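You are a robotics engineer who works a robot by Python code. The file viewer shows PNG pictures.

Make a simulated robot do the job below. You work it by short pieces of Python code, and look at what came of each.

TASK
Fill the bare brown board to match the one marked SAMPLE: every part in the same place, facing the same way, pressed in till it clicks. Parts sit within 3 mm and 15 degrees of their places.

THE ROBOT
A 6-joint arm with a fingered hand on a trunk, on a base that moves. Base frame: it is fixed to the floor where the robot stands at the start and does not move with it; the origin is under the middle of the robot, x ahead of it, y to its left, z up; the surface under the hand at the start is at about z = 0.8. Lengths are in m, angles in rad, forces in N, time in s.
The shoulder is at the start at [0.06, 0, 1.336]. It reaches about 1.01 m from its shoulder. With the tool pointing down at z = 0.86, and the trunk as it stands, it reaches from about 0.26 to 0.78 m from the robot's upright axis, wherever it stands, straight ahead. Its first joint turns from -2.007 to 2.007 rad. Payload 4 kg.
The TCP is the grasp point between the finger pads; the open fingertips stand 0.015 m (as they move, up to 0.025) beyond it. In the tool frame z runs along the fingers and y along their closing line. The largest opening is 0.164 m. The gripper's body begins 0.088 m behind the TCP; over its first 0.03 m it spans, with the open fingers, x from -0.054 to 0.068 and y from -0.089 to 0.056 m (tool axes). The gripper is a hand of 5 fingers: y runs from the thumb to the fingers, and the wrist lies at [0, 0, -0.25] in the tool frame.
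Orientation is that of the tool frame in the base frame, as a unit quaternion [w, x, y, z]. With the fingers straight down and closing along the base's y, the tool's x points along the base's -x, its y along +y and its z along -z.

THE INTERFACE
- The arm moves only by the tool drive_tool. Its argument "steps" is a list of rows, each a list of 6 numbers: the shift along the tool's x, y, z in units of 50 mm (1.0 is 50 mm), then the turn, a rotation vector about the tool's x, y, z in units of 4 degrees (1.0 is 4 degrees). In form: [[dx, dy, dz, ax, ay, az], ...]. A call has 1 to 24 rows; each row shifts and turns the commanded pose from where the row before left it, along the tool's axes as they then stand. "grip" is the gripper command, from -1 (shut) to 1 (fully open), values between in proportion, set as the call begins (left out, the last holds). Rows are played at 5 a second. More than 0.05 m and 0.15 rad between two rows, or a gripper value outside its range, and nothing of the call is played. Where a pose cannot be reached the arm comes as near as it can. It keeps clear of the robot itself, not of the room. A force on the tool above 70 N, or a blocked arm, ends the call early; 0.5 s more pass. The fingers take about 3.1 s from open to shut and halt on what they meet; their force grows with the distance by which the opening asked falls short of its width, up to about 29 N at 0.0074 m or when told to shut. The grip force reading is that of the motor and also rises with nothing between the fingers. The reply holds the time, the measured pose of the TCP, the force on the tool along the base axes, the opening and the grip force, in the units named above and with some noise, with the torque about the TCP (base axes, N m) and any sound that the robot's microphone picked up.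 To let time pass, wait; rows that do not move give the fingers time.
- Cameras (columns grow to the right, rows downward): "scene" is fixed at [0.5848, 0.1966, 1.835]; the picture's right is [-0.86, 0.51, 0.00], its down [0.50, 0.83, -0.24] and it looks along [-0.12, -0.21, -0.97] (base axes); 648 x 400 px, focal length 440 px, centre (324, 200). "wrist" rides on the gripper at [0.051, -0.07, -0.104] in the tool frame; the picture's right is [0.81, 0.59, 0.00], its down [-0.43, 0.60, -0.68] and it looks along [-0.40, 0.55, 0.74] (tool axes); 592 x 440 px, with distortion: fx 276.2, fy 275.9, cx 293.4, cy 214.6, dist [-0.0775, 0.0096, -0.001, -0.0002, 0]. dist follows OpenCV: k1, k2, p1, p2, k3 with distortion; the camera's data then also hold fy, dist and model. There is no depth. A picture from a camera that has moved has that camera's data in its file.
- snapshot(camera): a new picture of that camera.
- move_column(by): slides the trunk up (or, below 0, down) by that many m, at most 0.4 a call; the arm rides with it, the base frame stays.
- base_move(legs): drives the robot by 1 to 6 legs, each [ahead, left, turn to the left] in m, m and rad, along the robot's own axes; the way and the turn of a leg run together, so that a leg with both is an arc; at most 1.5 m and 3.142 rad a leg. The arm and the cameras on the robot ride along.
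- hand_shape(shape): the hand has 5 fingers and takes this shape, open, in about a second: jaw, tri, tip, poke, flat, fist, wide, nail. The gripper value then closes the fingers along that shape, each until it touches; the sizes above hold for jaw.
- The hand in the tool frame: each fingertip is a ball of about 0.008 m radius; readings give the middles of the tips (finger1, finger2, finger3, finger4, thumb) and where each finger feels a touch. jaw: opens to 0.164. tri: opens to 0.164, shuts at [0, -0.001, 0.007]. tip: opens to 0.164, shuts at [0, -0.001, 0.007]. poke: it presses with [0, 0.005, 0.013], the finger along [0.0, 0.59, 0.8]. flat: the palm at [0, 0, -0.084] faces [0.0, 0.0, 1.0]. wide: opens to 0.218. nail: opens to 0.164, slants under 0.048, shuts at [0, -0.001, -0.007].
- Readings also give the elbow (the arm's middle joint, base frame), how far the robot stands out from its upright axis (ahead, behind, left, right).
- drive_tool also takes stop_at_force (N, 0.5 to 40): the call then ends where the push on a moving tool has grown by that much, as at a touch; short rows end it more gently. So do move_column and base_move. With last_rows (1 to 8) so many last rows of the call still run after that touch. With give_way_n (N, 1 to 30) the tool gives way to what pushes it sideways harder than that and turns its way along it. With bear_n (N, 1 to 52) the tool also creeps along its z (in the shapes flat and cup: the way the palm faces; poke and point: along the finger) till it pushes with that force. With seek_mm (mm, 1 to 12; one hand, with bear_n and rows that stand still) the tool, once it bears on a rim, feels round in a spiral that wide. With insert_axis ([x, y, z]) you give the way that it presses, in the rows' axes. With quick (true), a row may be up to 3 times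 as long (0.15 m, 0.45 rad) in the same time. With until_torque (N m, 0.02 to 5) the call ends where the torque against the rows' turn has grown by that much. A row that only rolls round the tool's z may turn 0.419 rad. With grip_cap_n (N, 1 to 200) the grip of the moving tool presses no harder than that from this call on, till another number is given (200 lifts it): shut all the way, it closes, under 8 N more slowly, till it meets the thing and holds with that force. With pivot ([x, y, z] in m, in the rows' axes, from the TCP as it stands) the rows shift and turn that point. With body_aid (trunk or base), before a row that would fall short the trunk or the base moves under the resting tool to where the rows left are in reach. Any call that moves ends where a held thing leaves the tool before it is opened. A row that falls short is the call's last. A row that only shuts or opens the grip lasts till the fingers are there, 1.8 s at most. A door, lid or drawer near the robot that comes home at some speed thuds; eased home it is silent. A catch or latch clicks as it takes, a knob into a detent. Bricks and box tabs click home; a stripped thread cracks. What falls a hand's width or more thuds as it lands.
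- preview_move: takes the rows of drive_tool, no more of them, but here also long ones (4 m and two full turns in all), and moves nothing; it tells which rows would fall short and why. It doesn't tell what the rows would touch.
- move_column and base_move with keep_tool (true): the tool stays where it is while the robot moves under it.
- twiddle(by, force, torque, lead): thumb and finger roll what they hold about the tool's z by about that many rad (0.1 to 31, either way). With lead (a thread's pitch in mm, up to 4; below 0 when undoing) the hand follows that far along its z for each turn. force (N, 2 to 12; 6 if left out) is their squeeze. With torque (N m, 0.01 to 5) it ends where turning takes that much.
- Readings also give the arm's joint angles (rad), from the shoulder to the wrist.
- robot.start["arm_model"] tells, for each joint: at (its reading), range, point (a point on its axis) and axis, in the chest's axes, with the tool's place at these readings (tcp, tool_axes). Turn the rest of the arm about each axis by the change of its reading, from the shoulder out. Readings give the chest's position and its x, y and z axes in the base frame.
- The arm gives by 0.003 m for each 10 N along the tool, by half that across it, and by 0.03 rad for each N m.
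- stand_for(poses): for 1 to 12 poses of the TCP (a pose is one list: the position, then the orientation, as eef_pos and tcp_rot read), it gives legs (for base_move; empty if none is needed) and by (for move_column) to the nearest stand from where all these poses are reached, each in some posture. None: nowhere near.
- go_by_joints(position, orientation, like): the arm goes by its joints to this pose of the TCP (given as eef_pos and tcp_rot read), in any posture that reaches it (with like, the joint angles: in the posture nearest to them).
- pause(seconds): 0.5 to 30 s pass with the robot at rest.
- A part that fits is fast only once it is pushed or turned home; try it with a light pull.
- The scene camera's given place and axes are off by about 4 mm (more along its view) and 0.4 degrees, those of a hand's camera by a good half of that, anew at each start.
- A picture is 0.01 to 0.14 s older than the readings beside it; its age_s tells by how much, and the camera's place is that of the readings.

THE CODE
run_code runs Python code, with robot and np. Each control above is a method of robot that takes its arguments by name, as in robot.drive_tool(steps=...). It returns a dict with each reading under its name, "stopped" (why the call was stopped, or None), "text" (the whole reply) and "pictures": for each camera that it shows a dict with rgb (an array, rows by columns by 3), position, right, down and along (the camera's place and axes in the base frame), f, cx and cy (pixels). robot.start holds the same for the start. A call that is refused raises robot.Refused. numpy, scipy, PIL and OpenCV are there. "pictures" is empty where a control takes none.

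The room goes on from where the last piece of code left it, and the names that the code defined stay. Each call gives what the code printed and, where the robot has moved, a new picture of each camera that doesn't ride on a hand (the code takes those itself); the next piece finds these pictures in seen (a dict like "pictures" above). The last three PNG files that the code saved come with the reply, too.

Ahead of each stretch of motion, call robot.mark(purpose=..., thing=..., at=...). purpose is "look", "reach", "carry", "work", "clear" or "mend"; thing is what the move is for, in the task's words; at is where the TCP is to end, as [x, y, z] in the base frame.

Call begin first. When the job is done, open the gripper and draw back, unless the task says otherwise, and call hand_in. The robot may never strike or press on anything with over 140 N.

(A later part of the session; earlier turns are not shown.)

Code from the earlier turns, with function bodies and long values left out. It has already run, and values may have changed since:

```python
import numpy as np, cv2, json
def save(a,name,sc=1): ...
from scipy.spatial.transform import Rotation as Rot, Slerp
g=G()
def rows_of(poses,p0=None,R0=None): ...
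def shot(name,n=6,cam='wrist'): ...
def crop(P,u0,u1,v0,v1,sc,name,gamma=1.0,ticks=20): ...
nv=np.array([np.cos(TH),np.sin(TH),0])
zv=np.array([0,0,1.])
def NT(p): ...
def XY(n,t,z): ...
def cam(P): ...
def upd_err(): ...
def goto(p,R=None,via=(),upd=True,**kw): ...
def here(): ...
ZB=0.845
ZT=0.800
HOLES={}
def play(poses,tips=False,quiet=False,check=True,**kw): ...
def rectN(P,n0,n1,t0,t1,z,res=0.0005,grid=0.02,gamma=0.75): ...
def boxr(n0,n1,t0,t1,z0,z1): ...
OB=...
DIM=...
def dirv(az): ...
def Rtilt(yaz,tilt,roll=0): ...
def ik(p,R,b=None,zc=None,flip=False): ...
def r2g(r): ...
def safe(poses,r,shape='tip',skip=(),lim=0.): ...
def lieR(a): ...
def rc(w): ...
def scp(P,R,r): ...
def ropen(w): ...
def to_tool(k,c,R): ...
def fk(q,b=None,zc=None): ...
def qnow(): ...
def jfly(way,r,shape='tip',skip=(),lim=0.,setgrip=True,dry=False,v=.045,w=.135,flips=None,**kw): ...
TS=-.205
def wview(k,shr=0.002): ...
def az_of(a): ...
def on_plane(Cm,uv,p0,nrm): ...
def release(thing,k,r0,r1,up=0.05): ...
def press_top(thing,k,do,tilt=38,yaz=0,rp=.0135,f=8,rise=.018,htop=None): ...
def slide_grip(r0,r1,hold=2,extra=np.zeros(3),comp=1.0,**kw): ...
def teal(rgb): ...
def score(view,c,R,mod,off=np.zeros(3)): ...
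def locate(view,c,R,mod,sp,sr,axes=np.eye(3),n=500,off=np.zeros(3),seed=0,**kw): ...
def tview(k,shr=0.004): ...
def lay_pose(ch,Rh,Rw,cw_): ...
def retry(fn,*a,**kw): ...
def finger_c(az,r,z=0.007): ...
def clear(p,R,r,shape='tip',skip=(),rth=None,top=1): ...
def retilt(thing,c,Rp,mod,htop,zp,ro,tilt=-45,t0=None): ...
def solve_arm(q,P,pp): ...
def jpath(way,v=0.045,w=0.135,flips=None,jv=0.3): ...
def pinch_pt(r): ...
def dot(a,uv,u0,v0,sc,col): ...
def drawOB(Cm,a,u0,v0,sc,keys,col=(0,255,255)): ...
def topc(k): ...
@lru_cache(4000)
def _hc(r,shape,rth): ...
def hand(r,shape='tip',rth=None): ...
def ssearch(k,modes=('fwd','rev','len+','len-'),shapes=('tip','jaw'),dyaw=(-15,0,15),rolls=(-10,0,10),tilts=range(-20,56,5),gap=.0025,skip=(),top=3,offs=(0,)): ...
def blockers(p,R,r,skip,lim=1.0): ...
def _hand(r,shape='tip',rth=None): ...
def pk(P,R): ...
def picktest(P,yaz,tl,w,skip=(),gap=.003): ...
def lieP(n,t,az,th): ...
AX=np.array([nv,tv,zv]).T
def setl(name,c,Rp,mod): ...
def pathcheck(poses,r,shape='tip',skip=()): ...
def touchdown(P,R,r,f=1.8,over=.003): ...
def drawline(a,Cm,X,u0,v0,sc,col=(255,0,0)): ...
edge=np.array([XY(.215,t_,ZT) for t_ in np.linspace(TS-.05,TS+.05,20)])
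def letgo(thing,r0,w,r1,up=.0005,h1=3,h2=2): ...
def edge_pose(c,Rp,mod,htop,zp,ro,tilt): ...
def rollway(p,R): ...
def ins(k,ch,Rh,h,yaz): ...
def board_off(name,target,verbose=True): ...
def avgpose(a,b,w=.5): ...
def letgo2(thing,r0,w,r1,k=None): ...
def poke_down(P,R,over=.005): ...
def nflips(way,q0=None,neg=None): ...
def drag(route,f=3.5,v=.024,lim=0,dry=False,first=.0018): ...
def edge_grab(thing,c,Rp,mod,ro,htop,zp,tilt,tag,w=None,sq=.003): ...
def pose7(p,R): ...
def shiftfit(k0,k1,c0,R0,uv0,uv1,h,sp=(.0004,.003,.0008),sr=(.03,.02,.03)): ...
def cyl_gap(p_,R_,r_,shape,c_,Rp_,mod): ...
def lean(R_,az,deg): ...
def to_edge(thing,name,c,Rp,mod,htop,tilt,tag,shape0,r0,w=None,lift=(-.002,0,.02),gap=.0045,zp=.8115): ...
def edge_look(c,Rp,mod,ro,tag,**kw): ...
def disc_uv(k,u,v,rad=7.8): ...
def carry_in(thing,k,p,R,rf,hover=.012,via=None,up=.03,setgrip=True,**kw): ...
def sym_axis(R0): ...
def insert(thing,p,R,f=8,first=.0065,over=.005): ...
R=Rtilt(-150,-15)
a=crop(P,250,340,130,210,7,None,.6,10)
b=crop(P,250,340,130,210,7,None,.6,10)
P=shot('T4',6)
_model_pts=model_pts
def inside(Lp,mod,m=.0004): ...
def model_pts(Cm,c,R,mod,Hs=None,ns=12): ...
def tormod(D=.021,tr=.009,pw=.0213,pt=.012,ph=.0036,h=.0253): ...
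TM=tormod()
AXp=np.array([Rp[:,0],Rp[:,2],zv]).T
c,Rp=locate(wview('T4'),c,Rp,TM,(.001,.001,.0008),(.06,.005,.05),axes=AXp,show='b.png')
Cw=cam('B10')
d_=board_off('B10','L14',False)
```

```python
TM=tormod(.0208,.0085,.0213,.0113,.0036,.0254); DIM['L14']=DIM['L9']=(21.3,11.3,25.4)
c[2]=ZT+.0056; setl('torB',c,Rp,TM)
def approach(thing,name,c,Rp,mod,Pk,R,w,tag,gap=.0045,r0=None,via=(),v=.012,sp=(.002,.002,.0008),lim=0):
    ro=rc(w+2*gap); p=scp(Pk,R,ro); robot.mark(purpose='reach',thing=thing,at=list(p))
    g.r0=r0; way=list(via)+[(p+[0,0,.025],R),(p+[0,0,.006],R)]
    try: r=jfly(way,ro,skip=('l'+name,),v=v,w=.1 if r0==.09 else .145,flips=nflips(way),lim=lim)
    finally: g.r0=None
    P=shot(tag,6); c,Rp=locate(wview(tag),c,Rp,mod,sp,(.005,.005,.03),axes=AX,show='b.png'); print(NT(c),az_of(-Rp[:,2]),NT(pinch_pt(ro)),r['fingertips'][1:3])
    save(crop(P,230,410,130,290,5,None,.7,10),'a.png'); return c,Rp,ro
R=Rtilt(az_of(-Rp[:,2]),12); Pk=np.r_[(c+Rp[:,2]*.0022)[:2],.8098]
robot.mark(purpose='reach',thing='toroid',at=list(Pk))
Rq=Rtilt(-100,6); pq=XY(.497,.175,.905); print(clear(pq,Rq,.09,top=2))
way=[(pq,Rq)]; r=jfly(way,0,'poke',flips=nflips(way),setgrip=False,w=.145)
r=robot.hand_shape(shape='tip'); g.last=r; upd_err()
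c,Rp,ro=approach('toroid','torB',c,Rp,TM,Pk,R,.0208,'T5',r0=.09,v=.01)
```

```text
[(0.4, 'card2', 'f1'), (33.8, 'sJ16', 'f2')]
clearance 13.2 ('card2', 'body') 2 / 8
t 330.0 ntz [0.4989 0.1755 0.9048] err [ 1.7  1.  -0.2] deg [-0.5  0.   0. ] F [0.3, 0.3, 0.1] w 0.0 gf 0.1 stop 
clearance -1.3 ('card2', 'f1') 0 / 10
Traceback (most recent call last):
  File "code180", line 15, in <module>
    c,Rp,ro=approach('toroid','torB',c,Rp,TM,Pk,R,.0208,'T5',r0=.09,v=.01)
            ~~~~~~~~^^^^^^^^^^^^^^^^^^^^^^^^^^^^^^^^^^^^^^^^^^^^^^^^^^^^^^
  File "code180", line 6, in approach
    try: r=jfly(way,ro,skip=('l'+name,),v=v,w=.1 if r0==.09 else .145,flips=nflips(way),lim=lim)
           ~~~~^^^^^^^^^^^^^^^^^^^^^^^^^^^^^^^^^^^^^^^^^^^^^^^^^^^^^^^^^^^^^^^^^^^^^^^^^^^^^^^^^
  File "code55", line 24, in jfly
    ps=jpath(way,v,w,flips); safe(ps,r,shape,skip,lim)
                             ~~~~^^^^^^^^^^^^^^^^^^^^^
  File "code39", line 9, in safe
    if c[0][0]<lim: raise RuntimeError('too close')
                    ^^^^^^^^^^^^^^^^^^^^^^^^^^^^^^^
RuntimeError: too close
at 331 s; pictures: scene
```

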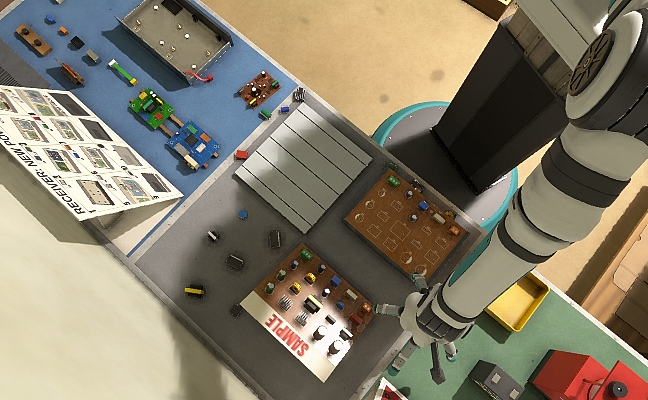

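```python
OB['card2']=boxr(.629,.83,.19,.5,.79,.86); OB['card2b']=boxr(.642,.83,.19,.5,.86,1.05)
c,Rp,ro=approach('toroid','torB',c,Rp,TM,Pk,R,.0208,'T5',r0=.09,v=.01)
```

```text
clearance 4.4 ('bin', 'f4') 7 / 10
t 333.5 ntz [0.4989 0.1803 0.8291] err [-0.7 -0.8 -0.1] deg [-0.3 -0.   0.1] F [-0.8, 0.4, 0.5] w 0.0607 gf 0.1 stop 
coarse [1.6 0.6 0. ] [-0.2 -0.1  0.4] 23.1
fit d [-0.1 -0.1 -0.2] rot [-0.4  0.   1.1] sd [0.2 0.3 0.5] [0.6 0.3 0.5] n 87 rms 0.44 dims [21.3 11.3 25.4]
[0.5016 0.1498 0.8054] -87.99570841646283 [0.4992 0.151  0.8157] [[0.022, 0.0305, 0.0064], [-0.0221, 0.03, 0.0054]]
at 334 s; pictures: scene, b.png, a.png
```

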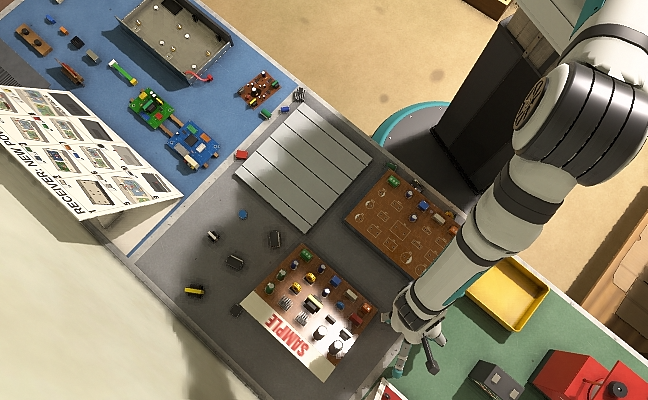

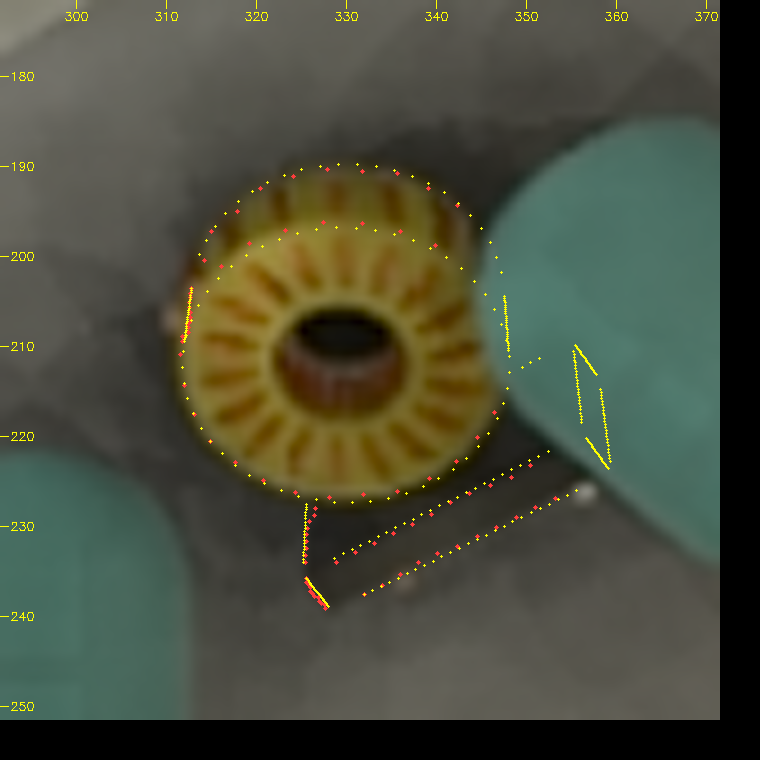

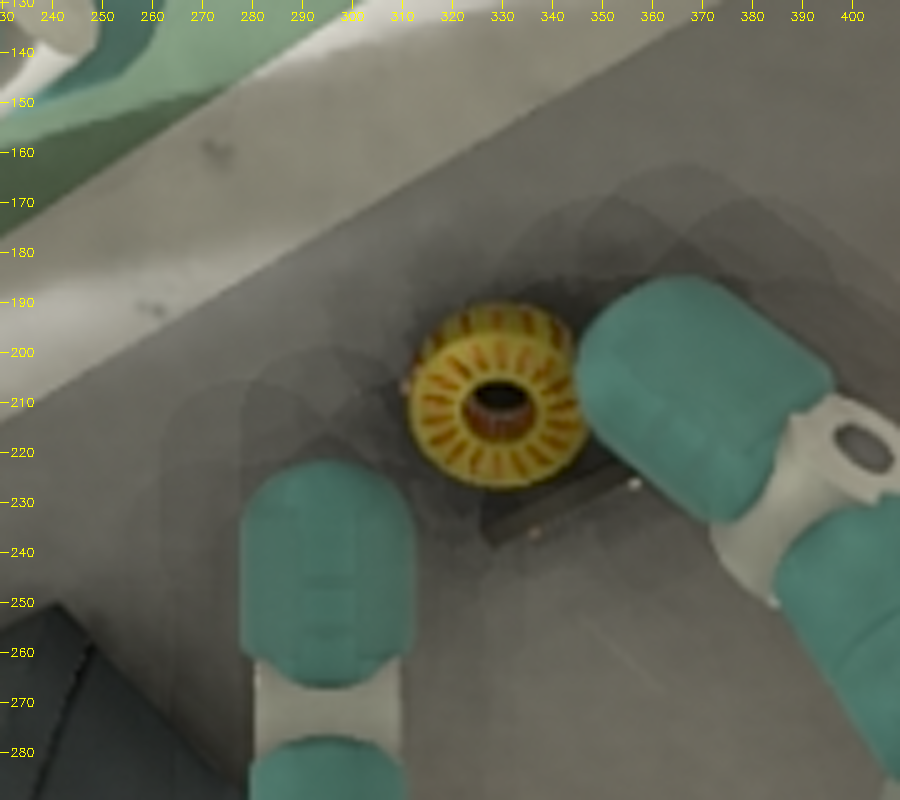

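```python
def grab(thing,name,c,Rp,Pk,R,ro,w,tag,sq=.003,lift=.025,f=1.6):
    r=goto(scp(Pk-[0,0,.004],R,ro),R,via=[(scp(Pk+[0,0,.0035],R,ro),R)],v=.003,stop_at_force=f,upd=False); g.R=R
    if not r['stopped']: upd_err()
    print('pinch pt',NT(pinch_pt(ro)),'want',NT(Pk)); g.rl=rc(w)-sq
    r=slide_grip(ro,g.rl,hold=2,extra=np.array([0,0,.0006]))
    P=shot(tag+'a',4)
    robot.mark(purpose='carry',thing=thing,at=list(XY(.225,TS,.82)))
    r=retry(goto,here()+[0,0,lift],v=.01); OB.pop('l'+name,None)
    P2=shot(tag+'b',6); save(np.hstack([crop(P,260,400,150,270,5,None,.7,10),crop(P2,260,400,150,270,5,None,.7,10)]),'a.png'); print(r['fingertips'][1:3])
    return to_tool(tag+'a',c,Rp)
R=Rtilt(az_of(-Rp[:,2]),12); Pk=np.r_[(c+Rp[:,2]*.0022)[:2],.8095]
ch,Rh=grab('toroid','torB',c,Rp,Pk,R,ro,.0208,'T6')
ch,Rh=locate(tview('T6b',.002),ch,Rh,TM,(.001,.002,.001),(.08,.05,.08),show='b.png'); print(ch,Rh.round(2))
```

```text
t 335.2 ntz [0.4999 0.1814 0.8223] err [ 0.6  1.3 -6.8] deg [-0.6  0.   1.6] F [-0.1, 0.3, 1.7] w 0.061 gf 0.2 stop stopped in row 6: the force on the tool changed by as much a
    touch: [-, [0.018, 0.0328, 0.0161], [-0.0195, 0.0331, 0.016], -, -]
pinch pt [0.5009 0.152  0.8089] want [0.5015 0.152  0.8095]
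t 336.7 ntz [0.4999 0.1721 0.8194] err [ 0.  -0.9 -1.7] deg [-0.5  0.   0.1] F [0.6, -0.8, 0.1] w 0.0395 gf 0.0 stop 
    mean force: [-0.16, -0.15, -0.18]
    touch: [-, [0.0108, 0.0153, 0.0044], [-0.0104, 0.0147, 0.0043], -, -]
t 338.6 ntz [0.5017 0.1728 0.8463] err [1.5 0.3 0.2] deg [-0.4 -0.1  0.2] F [-0.9, -0.3, -0.2] w 0.0411 gf 0.0 stop 
    touch: [-, [0.0117, 0.0207, 0.0062], [-0.0109, 0.0213, 0.0063], -, -]
[[0.0165, 0.0216, 0.006], [-0.0168, 0.0212, 0.0065]]
coarse [ 0.1 -2.9  0.6] [-2.4  1.2 -1.1] 28.2
fit d [-0.9  1.2  1.6] rot [-0.2 -0.1 -0.1] sd [0.3 0.5 0.6] [1.1 1.4 0.7] n 79 rms 0.36 dims [21.3 11.3 25.4]
[0.     0.023  0.0114] [[-1.   -0.02 -0.01]
 [ 0.02 -0.25 -0.97]
 [ 0.02 -0.97  0.25]]
at 339 s; pictures: scene, a.png, b.png
```

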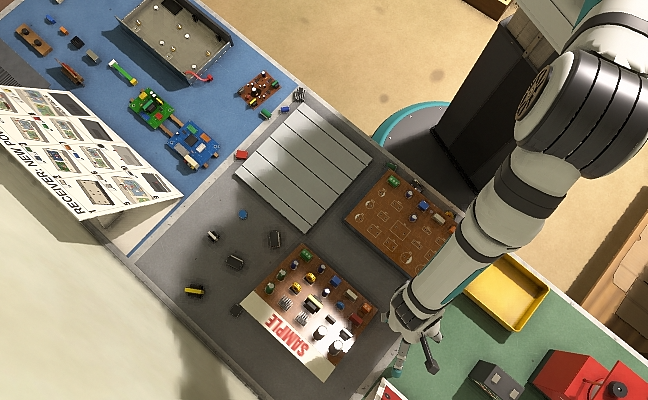

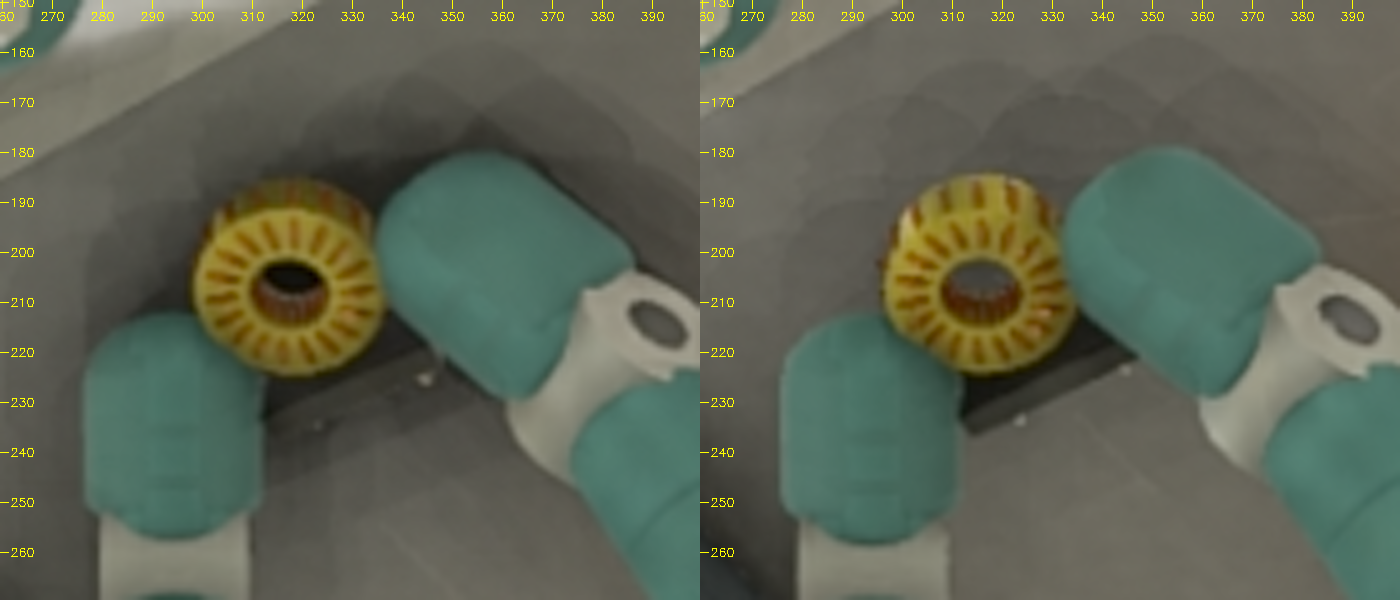

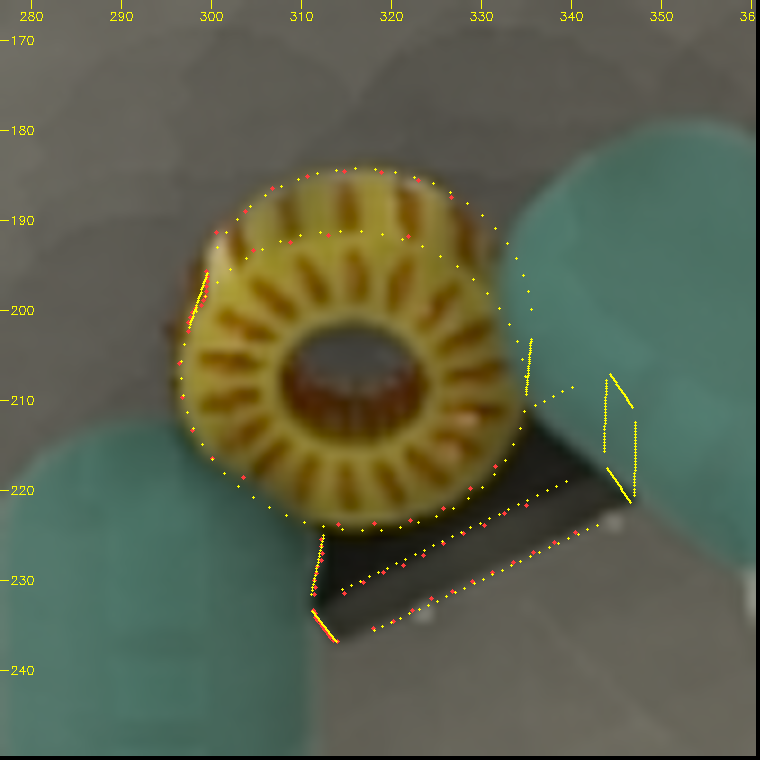

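```python
def lay(thing,name,mod,ch,Rh,w,ntop,via,tag,tilt=None,t_=None,th=None,gap=.0045):
    t_=TS if t_ is None else t_; th=th or mod[1][1]; cw=XY(ntop+mod[1][2]/2,t_,ZT+th/2)
    pl,Rl=lay_pose(ch,Rh,lieR(nv),cw); yz=az_of(Rl[:,1]); tl=np.degrees(np.arcsin(-Rl[2,1])); print('lay yaz',round(yz,1),'tilt',round(tl,1),'roll',round(np.degrees(np.arcsin(Rl[2,0])),1))
    Rl=Rtilt(yz,tl if tilt is None else tilt); pl=cw-Rl@ch
    low=(pl+Rl@[0,.809*g.rl,.007])[2]; pl[2]+=max(0,.8095-low)
    robot.mark(purpose='carry',thing=thing,at=list(pl))
    way=list(via)+[(pl+[0,0,.025],Rl),(pl+[0,0,.005],Rl)]
    r=jfly(way,g.rl,setgrip=False,v=.045,w=.145,flips=nflips(way))
    if r['stopped']: return
    r=goto(pl-[0,0,.004],Rl,v=.003,stop_at_force=1.5,upd=False); g.R=Rl
    if not r['stopped']: upd_err()
    print('vs plan',(NT(here()-pl)*1e3).round(1)); ro=rc(w+2*gap)
    r=letgo(thing,g.rl,w,ro,up=.001); upd_err()
    P=shot(tag,6); a=crop(P,260,440,150,290,5,None,.7,10); drawline(a,cam(tag),edge,260,150,5); save(a,'a.png')
    c,Rp=locate(wview(tag),np.r_[(here()+g.R@(ch+[0,.809*(ro-g.rl),0]))[:2],ZT+th/2],lieR(nv),mod,(.003,.003,.0008),(.005,.005,.07),axes=AX,show='b.png'); print(NT(c),az_of(-Rp[:,2])); setl(name,c,Rp,mod)
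    return c,Rp,ro
via=[(XY(.48,.13,.905),Rtilt(-80,12)),(XY(.38,-.06,.92),Rtilt(-40,10)),(XY(.25,-.19,.875),Rtilt(-5,10))]
c,Rp,ro=lay('toroid','torB',TM,ch,Rh,.0208,.2145,via,'T7',tilt=11)
```

```text
lay yaz -1.1 tilt 14.6 roll -1.4
clearance 8.0 ('table', 'f2') 14 / 15
t 342.1 ntz [ 0.2051 -0.2065  0.8269] err [-1.1 -2.3  0.7] deg [-0.1  0.1 -0.1] F [-0.2, 1.2, -0.7] w 0.0399 gf 0.1 stop 
    touch: [-, [0.0106, 0.0223, 0.0069], [-0.0109, 0.0219, 0.0074], -, -]
t 343.7 ntz [ 0.2076 -0.2054  0.8212] err [ 2.1  1.8 -5.7] deg [-0.1  0.1 -0.1] F [0.0, -0.9, 0.7] w 0.0394 gf 0.1 stop stopped in row 5: the force on the tool changed by as much a
    touch: [-, [0.0098, 0.0213, 0.007], [-0.0113, 0.021, 0.0078], -, -]
vs plan [ 0.9 -0.7 -0. ]
t 345.9 ntz [ 0.2035 -0.2037  0.8229] err [-0.2  1.7 -0.2] deg [-0.1  0.1 -0.1] F [-0.8, -0.2, 0.1] w 0.0491 gf 0.0 stop 
    mean force: [0.01, 0.04, -0.09]
t 346.7 ntz [ 0.1994 -0.2041  0.823 ] err [-0.1  1.1 -0.8] deg [-0.1  0.1 -0.1] F [0.6, -0.7, -0.2] w 0.0608 gf 0.1 stop 
    mean force: [0.09, 0.02, 0.23]
x of f2,f3 [ 23.2 -22.6] free
coarse [-1.3 -0.3 -0.3] [-0.1 -0.  -0. ] 24.6
fit d [-0.9  0.7  1.2] rot [-0.1 -0.2 -1.7] sd [0.3 0.2 0.5] [0.3 0.4 0.5] n 116 rms 0.5 dims [21.3 11.3 25.4]
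[ 0.2262 -0.2042  0.8065] -1.7703379863921613
at 347 s; pictures: scene, a.png, b.png
```

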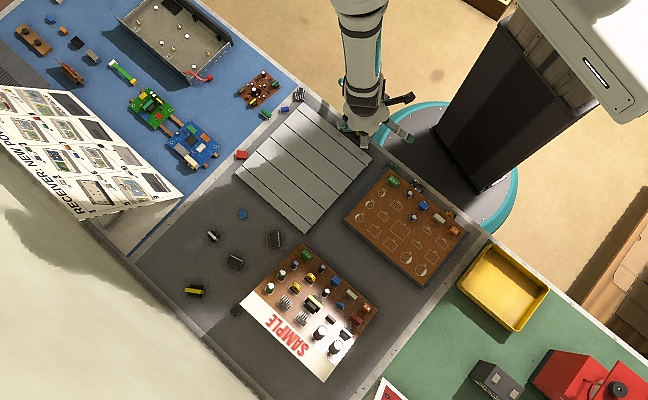

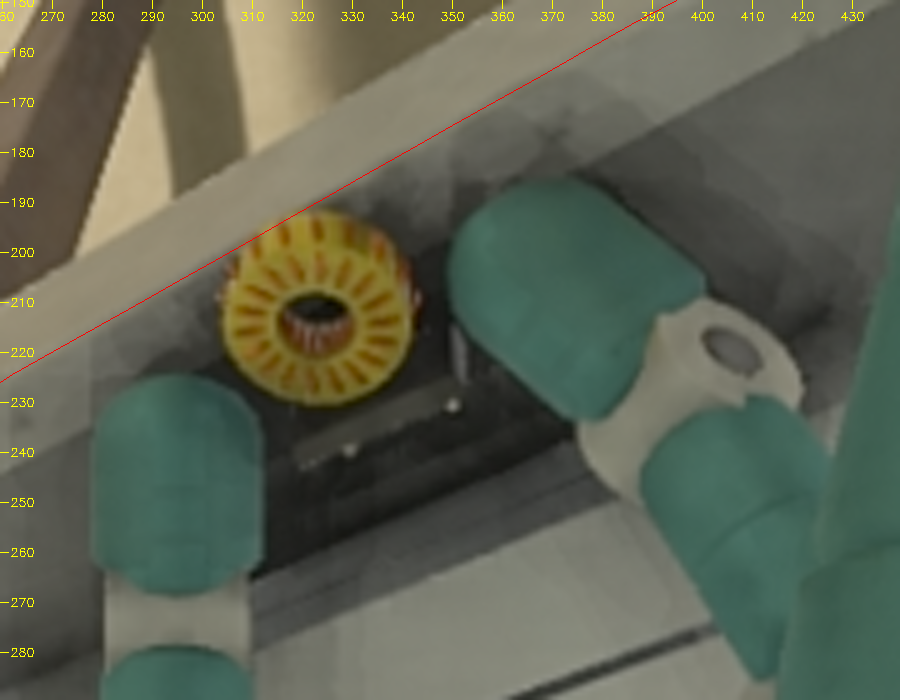

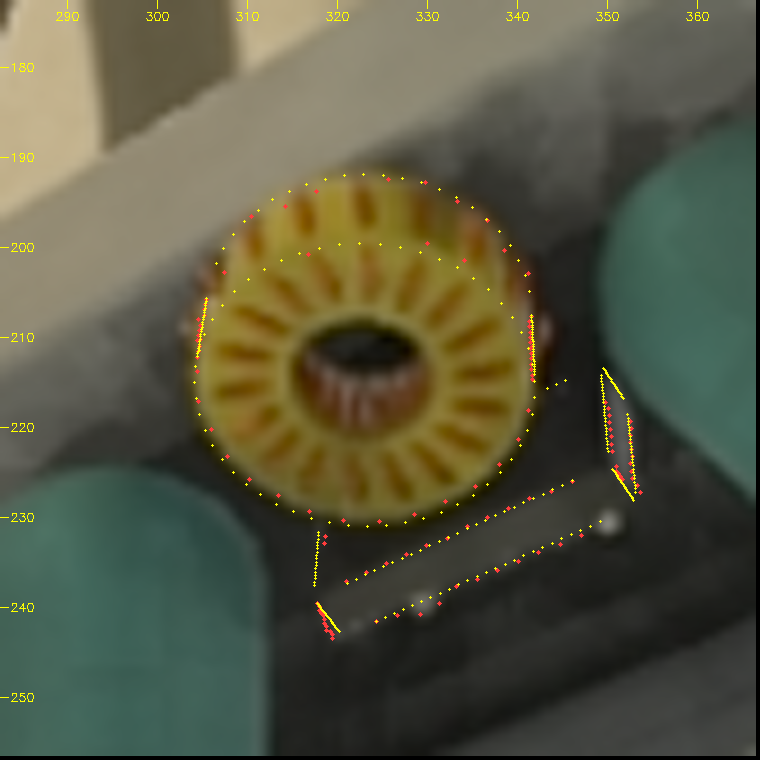

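```python
def retilt2(thing,name,c,Rp,mod,htop,ro,tilt,tag,zp=.8145):
    Pk,R,p=edge_pose(c,Rp,mod,htop,zp,ro,tilt); az=az_of(R[:,1]); robot.mark(purpose='reach',thing=thing,at=list(p))
    t0=np.degrees(np.arcsin(-g.R[2,1])); P0=pinch_pt(ro); way=[]
    for s in(.25,.5,.75,1):
        R_=Rtilt(az,t0+(tilt-t0)*s); way.append((scp(P0+(Pk-P0)*min(1,s*2)+[0,0,.002*np.sin(np.pi*s)],R_,ro),R_))
    r=jfly(way,ro,flips=nflips(way),setgrip=False,skip=('l'+name,),w=.14)
    return edge_look(c,Rp,mod,ro,tag)
c,Rp=retilt2('toroid','torB',c,Rp,TM,.0095,ro,-55,'T8')
```

```text
clearance 2.6 ('table', 'f3') 1 / 12
Traceback (most recent call last):
  File "code184", line 8, in <module>
    c,Rp=retilt2('toroid','torB',c,Rp,TM,.0095,ro,-55,'T8')
         ~~~~~~~^^^^^^^^^^^^^^^^^^^^^^^^^^^^^^^^^^^^^^^^^^^
  File "code184", line 6, in retilt2
    r=jfly(way,ro,flips=nflips(way),setgrip=False,skip=('l'+name,),w=.14)
  File "code55", line 27, in jfly
    rr=play(ps,**kw)
  File "code23", line 7, in play
    if 'every row is in reach' not in pv['text']: raise RuntimeError('preview: '+pv['text'])
                                                  ^^^^^^^^^^^^^^^^^^^^^^^^^^^^^^^^^^^^^^^^^^
RuntimeError: preview: would fall short: row 3, 4, 5, 6, 7, 8, 9, 10, 11 (row 3: the arm can't take that pose from this posture; short by 0.003 m and 0.087 rad; another posture of the arm reaches the last pose; with body_aid the robot looks for a place from which the rows are in reach)
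fingertips at the last pose, as now bent (base frame): [[0.198, -0.037, 0.766], [0.267, -0.104, 0.813], [0.28, -0.148, 0.813], [0.254, -0.25, 0.768], [0.235, -0.138, 0.756]]
at 347 s; pictures: scene
```

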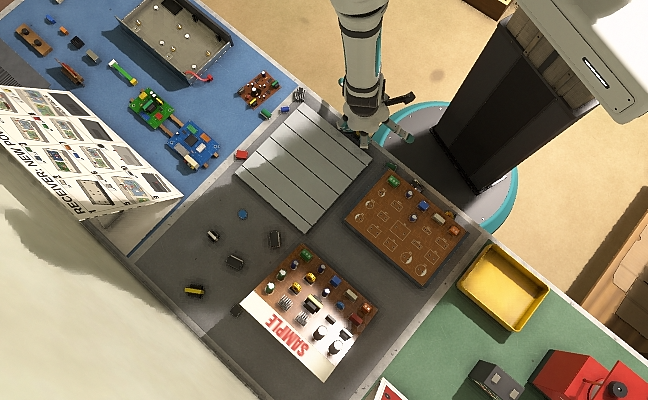

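```python
print(qnow().round(2)); print(g.Qr.round(2)[:,4:])
Pk,R,p=edge_pose(c,Rp,TM,.0095,.8145,ro,-55)
for tl in(11,5,0,-5,-10,-20,-55):
    R_=Rtilt(-1.8,tl); print(tl,ik(scp(Pk,R_,ro),R_).round(2))
```

```text
[ 0.32  1.3   0.    1.94 -1.09  0.12  0.49]
[[-0.99  0.07  0.37]
 [-0.79 -0.03  0.14]
 [-0.56 -0.15 -0.14]
 [-0.32 -0.27 -0.42]
 [-0.29 -0.43 -0.54]
 [-0.43 -0.59 -0.52]
 [-0.56 -0.72 -0.51]
 [-0.7  -0.83 -0.52]
 [-0.83 -0.93 -0.53]
 [-0.97 -1.02 -0.52]
 [-1.08 -1.07 -0.51]
 [-1.13 -1.1  -0.5 ]]
11 [ 0.33  1.29  0.    1.96 -1.17  0.12  0.57]
5 [ 0.38  1.29  0.    2.01  0.5  -0.11 -1.15]
0 [ 0.42  1.3   0.    2.05  0.   -0.21 -0.7 ]
-5 [ 0.47  1.32  0.    2.08 -0.19 -0.32 -0.57]
-10 [ 0.53  1.34  0.    2.09 -0.3  -0.44 -0.52]
-20 [ 0.65  1.41  0.    2.1  -0.48 -0.64 -0.51]
-55 [ 1.11  1.75  0.    1.84 -1.13 -1.1  -0.5 ]
at 347 s; pictures: none, as the robot has not moved
```

```python
def okrows(ps): return 'every row is in reach' in robot.preview_move(steps=rows_of(ps[:24]))['text']
def retilt2(thing,name,c,Rp,mod,htop,ro,tilt,tag,zp=.8145):
    Pk,R,p=edge_pose(c,Rp,mod,htop,zp,ro,tilt); az=az_of(R[:,1]); robot.mark(purpose='reach',thing=thing,at=list(p))
    t0=np.degrees(np.arcsin(-g.R[2,1])); P0=pinch_pt(ro)
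    for ss,w_ in[((.4,.7,1),.13),((.25,.5,.75,1),.1),((.5,.75,1),.12),((.15,.4,.7,1),.1),((.3,.65,1),.08),((1,),.12)]:
        way=[]
        for s in ss:
            R_=Rtilt(az,t0+(tilt-t0)*s); way.append((scp(P0+(Pk-P0)*min(1,s*2.5)+[0,0,.002*np.sin(np.pi*s)],R_,ro),R_))
        ps=jpath(way,.045,w_,[False]*len(way))
        if okrows(ps): break
    else: raise RuntimeError('no way')
    print(ss,w_,'max roll',max(abs(np.degrees(np.arcsin(b[2,0]))) for a,b in ps).round(1),pathcheck(ps,ro))
    r=jfly(way,ro,flips=[False]*len(way),setgrip=False,skip=('l'+name,),w=w_); print(r['joint angles'])
    return edge_look(c,Rp,mod,ro,tag)
c,Rp=retilt2('toroid','torB',c,Rp,TM,.0095,ro,-55,'T8')
```

```text
Traceback (most recent call last):
  File "code186", line 15, in <module>
    c,Rp=retilt2('toroid','torB',c,Rp,TM,.0095,ro,-55,'T8')
         ~~~~~~~^^^^^^^^^^^^^^^^^^^^^^^^^^^^^^^^^^^^^^^^^^^
  File "code186", line 11, in retilt2
    else: raise RuntimeError('no way')
          ^^^^^^^^^^^^^^^^^^^^^^^^^^^^
RuntimeError: no way
at 347 s; pictures: scene
```

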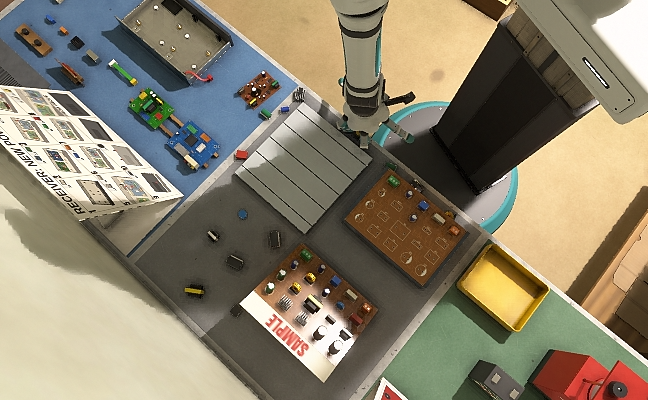

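```python
Pk,R,p=edge_pose(c,Rp,TM,.0095,.8145,ro,-55); az=az_of(R[:,1]); P0=pinch_pt(ro); way=[]
for s in(.4,.7,1):
    R_=Rtilt(az,11+(-66)*s); way.append((scp(P0+(Pk-P0)*min(1,s*2.5)+[0,0,.002*np.sin(np.pi*s)],R_,ro),R_))
ps=jpath(way,.045,.13,[False]*3); Qr=g.Qr.copy(); print(Qr[:,4:].round(2))
print(robot.preview_move(steps=rows_of(ps))['text'][:300])
def bump(ps,Qr,d):
    out=[]
    for (a,b),q in zip(ps,Qr):
        q2=q.copy(); q2[5]+=1e-3; ax=Rot.from_matrix(fk(q2)[1]@fk(q)[1].T).as_rotvec()/1e-3; u=np.cross(b[:,2],ax); u/=np.linalg.norm(u)
        out.append((a,Rot.from_rotvec(u*d*np.exp(-(q[5]/.15)**2)).as_matrix()@b))
    out[-1]=ps[-1]; return out
for d in(-.04,-.03,-.02,-.012,-.006,0,.006,.012,.02,.03,.04): print(d,okrows(bump(ps,Qr,d)),end='; ')
```

```text
[[-1.04  0.07  0.41]
 [-0.94 -0.03  0.26]
 [-0.8  -0.16  0.06]
 [-0.63 -0.32 -0.17]
 [-0.47 -0.49 -0.41]
 [-0.48 -0.63 -0.51]
 [-0.61 -0.75 -0.52]
 [-0.72 -0.86 -0.53]
 [-0.85 -0.94 -0.52]
 [-0.99 -1.02 -0.51]
 [-1.08 -1.08 -0.5 ]
 [-1.13 -1.1  -0.5 ]]
would fall short: row 3, 4, 5, 6, 7, 8, 9, 10, 11 (row 3: the arm can't take that pose from this posture; short by 0.003 m and 0.122 rad; another posture of the arm reaches the last pose; with body_aid the robot looks for a place from which the rows are in reach)
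fingertips at the last pose, as now 
-0.04 False; -0.03 False; -0.02 False; -0.012 False; -0.006 False; 0 False; 0.006 True; 0.012 True; 0.02 True; 0.03 True; 0.04 False;
at 347 s; pictures: scene
```

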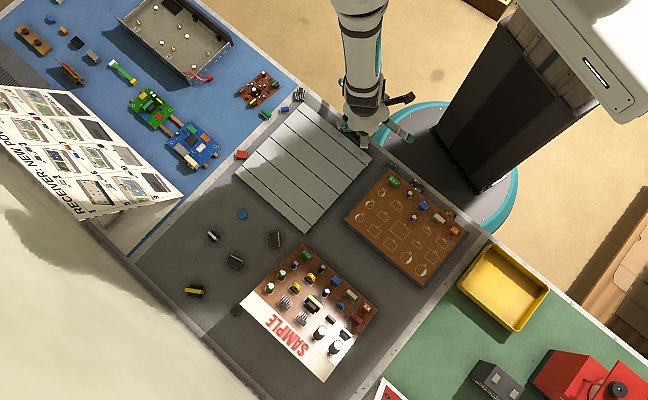

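```python
def jfly(way,r,shape='tip',skip=(),lim=0.,setgrip=True,dry=False,v=.045,w=.135,flips=None,**kw):
    ps=jpath(way,v,w,flips); Qr=g.Qr.copy(); safe(ps,r,shape,skip,lim)
    if np.abs(Qr[:24,5]).min()<.12 and not okrows(ps):
        ds=np.arange(-.042,.0421,.007); ok=[d for d in ds if okrows(bump(ps,Qr,d))]; print('bump',np.round(ok,3))
        if ok: ps=bump(ps,Qr,ok[len(ok)//2])
    if dry: print(robot.preview_move(steps=rows_of(ps[:24]))['text'][:200],len(ps)); return ps
    if setgrip: kw.setdefault('grip',r2g(r))
    rr=play(ps,**kw)
    if not rr['stopped'] and 'out of reach' not in rr['text'] and np.linalg.norm(rr['wrist_force'])<2.5: upd_err()
    return rr
def retilt2(thing,name,c,Rp,mod,htop,ro,tilt,tag,zp=.8145):
    Pk,R,p=edge_pose(c,Rp,mod,htop,zp,ro,tilt); az=az_of(R[:,1]); robot.mark(purpose='reach',thing=thing,at=list(p))
    t0=np.degrees(np.arcsin(-g.R[2,1])); P0=pinch_pt(ro); way=[]
    for s in(.4,.7,1):
        R_=Rtilt(az,t0+(tilt-t0)*s); way.append((scp(P0+(Pk-P0)*min(1,s*2.5)+[0,0,.002*np.sin(np.pi*s)],R_,ro),R_))
    r=jfly(way,ro,flips=[False]*3,setgrip=False,skip=('l'+name,),w=.13); print(r['joint angles'])
    return edge_look(c,Rp,mod,ro,tag)
c,Rp=retilt2('toroid','torB',c,Rp,TM,.0095,ro,-55,'T8')
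```

```text
clearance 2.7 ('table', 'f3') 1 / 12
bump [0.007 0.014 0.021 0.028]
t 350.9 ntz [ 0.1996 -0.2027  0.7911] err [ 0.2  0.8 -1.6] deg [-0.1 -0.2  0.1] F [-0.2, 0.3, -0.4] w 0.0611 gf 0.0 stop 
[1.11, 1.759, 0.0, 1.848, -1.117, -1.11, -0.524]
coarse [ 0.2  0.3 -2. ] [-0.1 -0.  -1. ] 28.2
fit d [0.2 0.  0.3] rot [ 1.4 -0.9 -1.6] sd [0.8 0.3 0.1] [0.6 0.4 0.8] n 97 rms 0.5 dims [21.3 11.3 25.4]
[ 0.2266 -0.2039  0.8049] -4.357427413841589 [ 0.2234 -0.2035  0.8129] [[0.0232, 0.0323, 0.0067], [-0.0233, 0.0317, 0.007]]
at 351 s; pictures: scene, b.png, a.png
```

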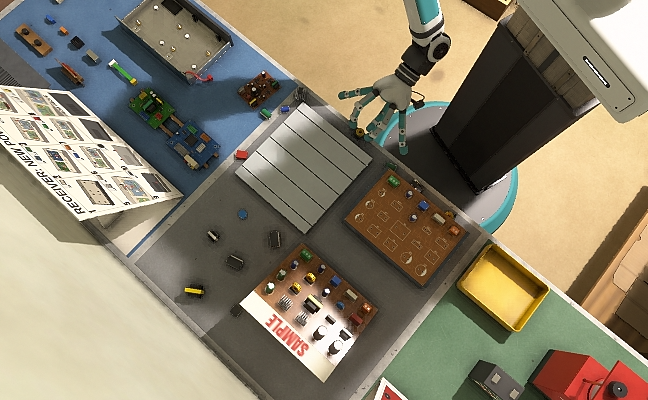

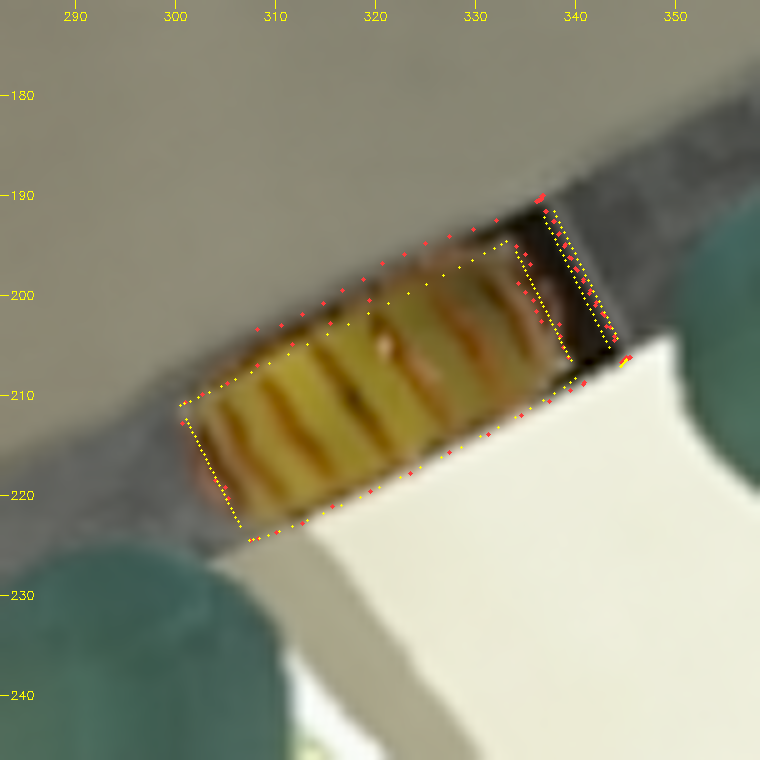

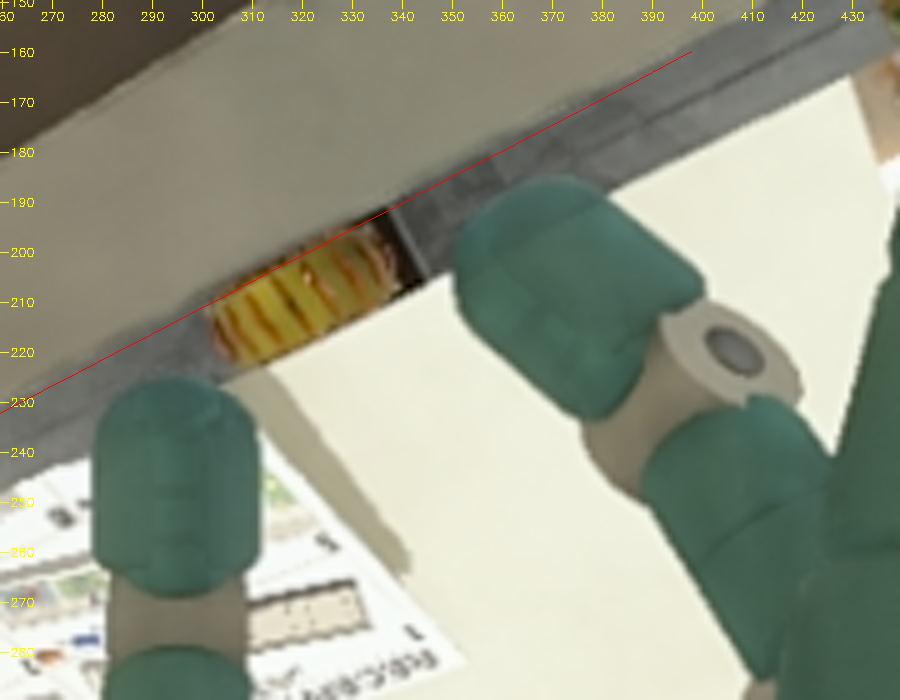

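```python
Rp=lieR(dirv(-2.5)); Pk,R,p=edge_pose(c,Rp,TM,.0095,.808,ro,-55)
ch,Rh=grab('toroid','torB',c,Rp,Pk,R,ro,.0208,'T9',lift=.028)
ch,Rh=locate(tview('T9b',.002),ch,Rh,TM,(.0008,.002,.002),(.1,.05,.05),show='b.png'); print(ch,Rh.round(3))
```

```text
t 352.4 ntz [ 0.1992 -0.2033  0.7856] err [-0.2 -0.7 -5.5] deg [-0.3 -0.  -0.5] F [-0.4, 0.2, 0.1] w 0.0615 gf 0.0 stop stopped in row 5: the force on the tool changed by as much a
    touch: [-, [0.0273, 0.0292, 0.016], -, -, -]
pinch pt [ 0.223  -0.2044  0.8074] want [ 0.2234 -0.2038  0.808 ]
t 353.9 ntz [ 0.2042 -0.2039  0.7935] err [ 0.1 -0.3  0.2] deg [-0.5 -0.2  0.4] F [1.9, 1.5, 3.5] w 0.0452 gf 12.5 stop 
    mean force: [-0.01, -0.15, 0.77]
    touch: [-, [0.0137, 0.0229, 0.0039], [-0.0137, 0.0187, 0.0083], -, -]
t 355.7 ntz [ 0.2039 -0.2043  0.8208] err [ 0.  -0.8 -0.5] deg [-0.3  0.   0.4] F [0.3, 0.3, -0.2] w 0.0404 gf 0.0 stop 
    touch: [-, [0.0111, 0.0208, 0.0081], [-0.0118, 0.0241, 0.0079], -, -]
[[0.0167, 0.0229, 0.0074], [-0.0178, 0.0254, 0.0059]]
coarse [-0.9 -2.6  0.3] [-0.5 -1.8 -3.5] 26.4
fit d [ 1.2 -1.7 -2.8] rot [-2.4 -1.8 -3.9] sd [0.5 0.8 1.1] [0.5 1.5 1.4] n 50 rms 0.57 dims [21.3 11.3 25.4]
[0.001  0.0178 0.0094] [[-0.991  0.133 -0.02 ]
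 [ 0.117  0.784 -0.61 ]
 [-0.066 -0.607 -0.792]]
at 356 s; pictures: scene, a.png, b.png
```

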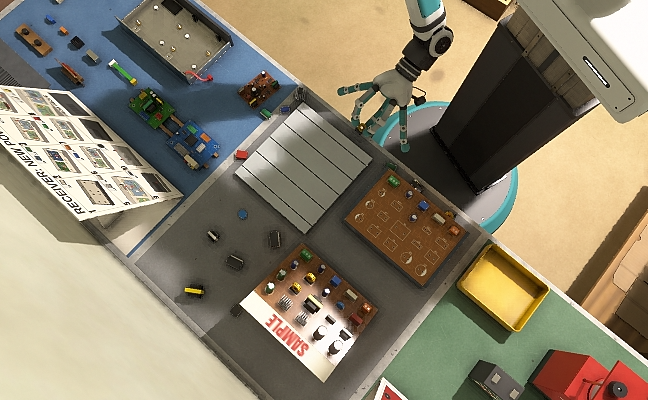

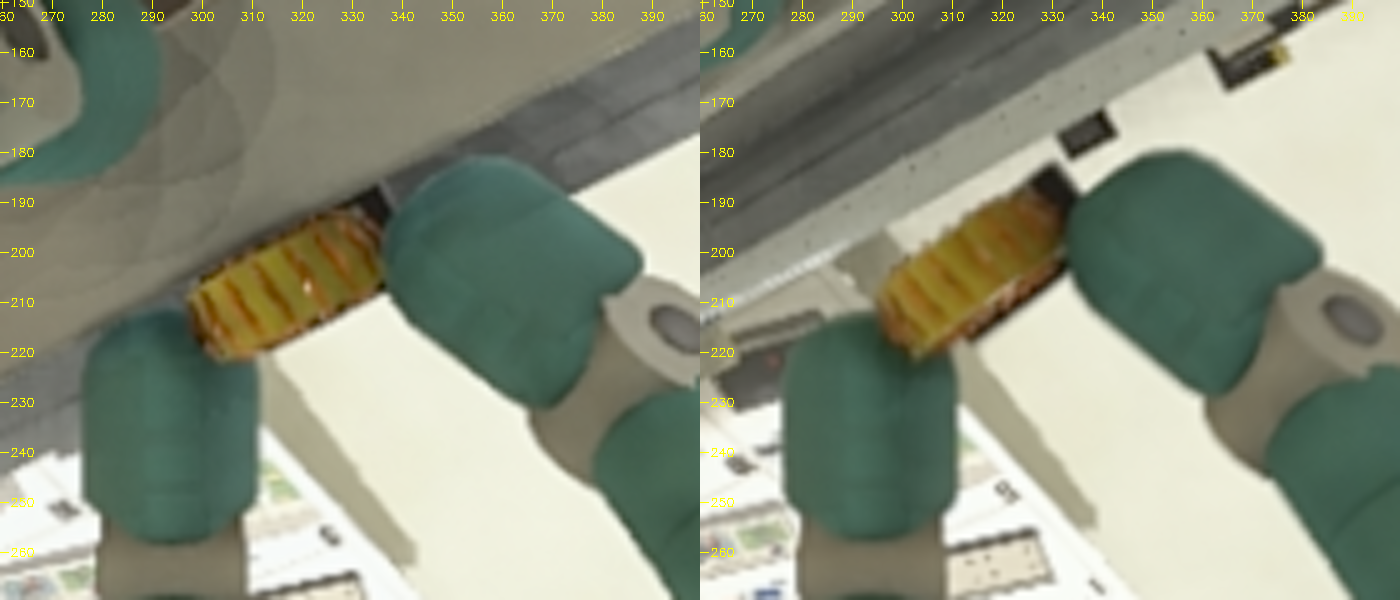

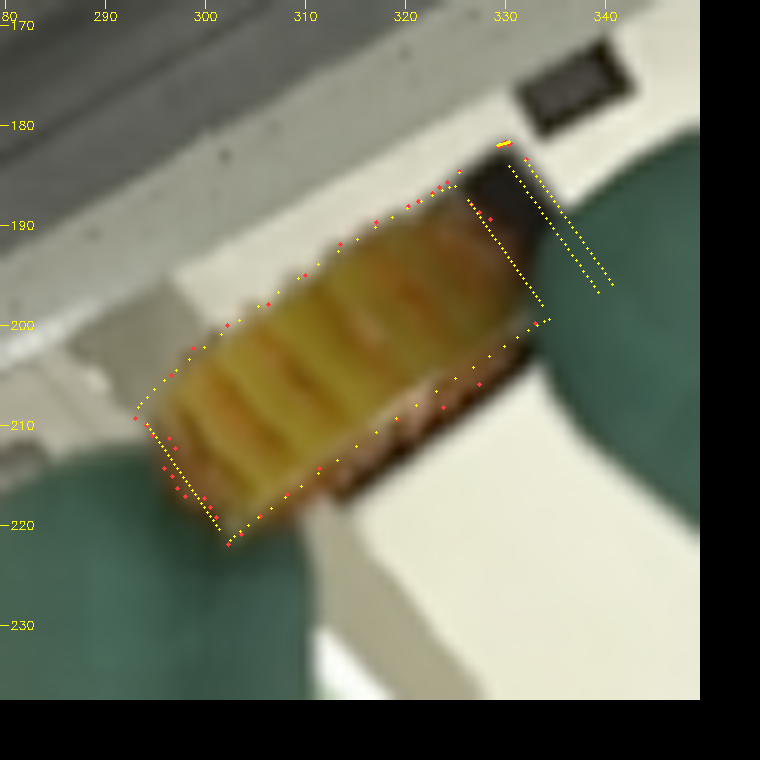

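```python
g.rf=rc(.0208)-.005
Rh0=Rot.from_rotvec([.06,0,0]).as_matrix()@Rh; ch0=np.array([0,.0195,.0105])
p,R=ins('L14',ch0,Rh0,.0254,0); print(clear(p,R,g.rf,top=3)); p=p+XY(.0015,.002,0)
r=carry_in('toroid','L14',p,R,g.rf,hover=.014,up=.036,via=[(XY(.26,-.12,.92),Rtilt(0,5))],grip_cap_n=5)
P=shot('T10',6); do=board_off('T10','L14'); save(crop(P,275,355,165,240,11,None,.55,5),'a.png'); print(r['fingertips'][1:3])
ch2,Rh2=locate(tview('T10',.002),ch0,Rh0,TM,(.0006,.002,.002),(.12,.06,.08),show='b.png',n=900); print(ch2,Rh2.round(3))
```

```text
ins yaz -8.4 tilt 34.1 roll -1.1 pinch h 14.6
[(7.3, 'holder', 'f2'), (11.3, 'bC19', 'th'), (13.8, 'bC13', 'f2')]
clearance 9.7 ('table', 'th') 0 / 15
t 360.6 ntz [ 0.3131 -0.013   0.8917] err [-0.2 -0.7  0.4] deg [-0.2  0.   0.2] F [-0.3, 0.6, 0.1] w 0.0358 gf 0.1 stop 
board offset mm [1.09 0.29] [('L14', -1, [1.0, 0.3]), ('L9', 1, [1.4, 0.2]), ('L9', -1, [1.4, 0.5]), ('C15', 1, [0.8, -0.3]), ('C15', -1, [1.1, 0.0]), ('T8', -1, [1.1, 0.5]), ('T8', 1, [1.0, 0.5]), ('Q4', -1, [1.3, 0.4]), ('V12', -1, [1.0, 0.9])]
[[0.015, 0.0224, 0.0066], [-0.0151, 0.0218, 0.006]]
coarse [-0.1  0.3 -0.1] [ 1.6 -0.2  1. ] 18.7
fit d [-0.   0.2 -0.3] rot [1.5 0.2 0.6] sd [0.6 1.  1.3] [3.4 3.1 2.5] n 5 rms 0.47 dims [21.3 11.3 25.4]
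[-0.0001  0.0199  0.0101] [[-0.994  0.11  -0.005]
 [ 0.097  0.851 -0.516]
 [-0.053 -0.513 -0.856]]
at 361 s; pictures: scene, a.png, b.png
```

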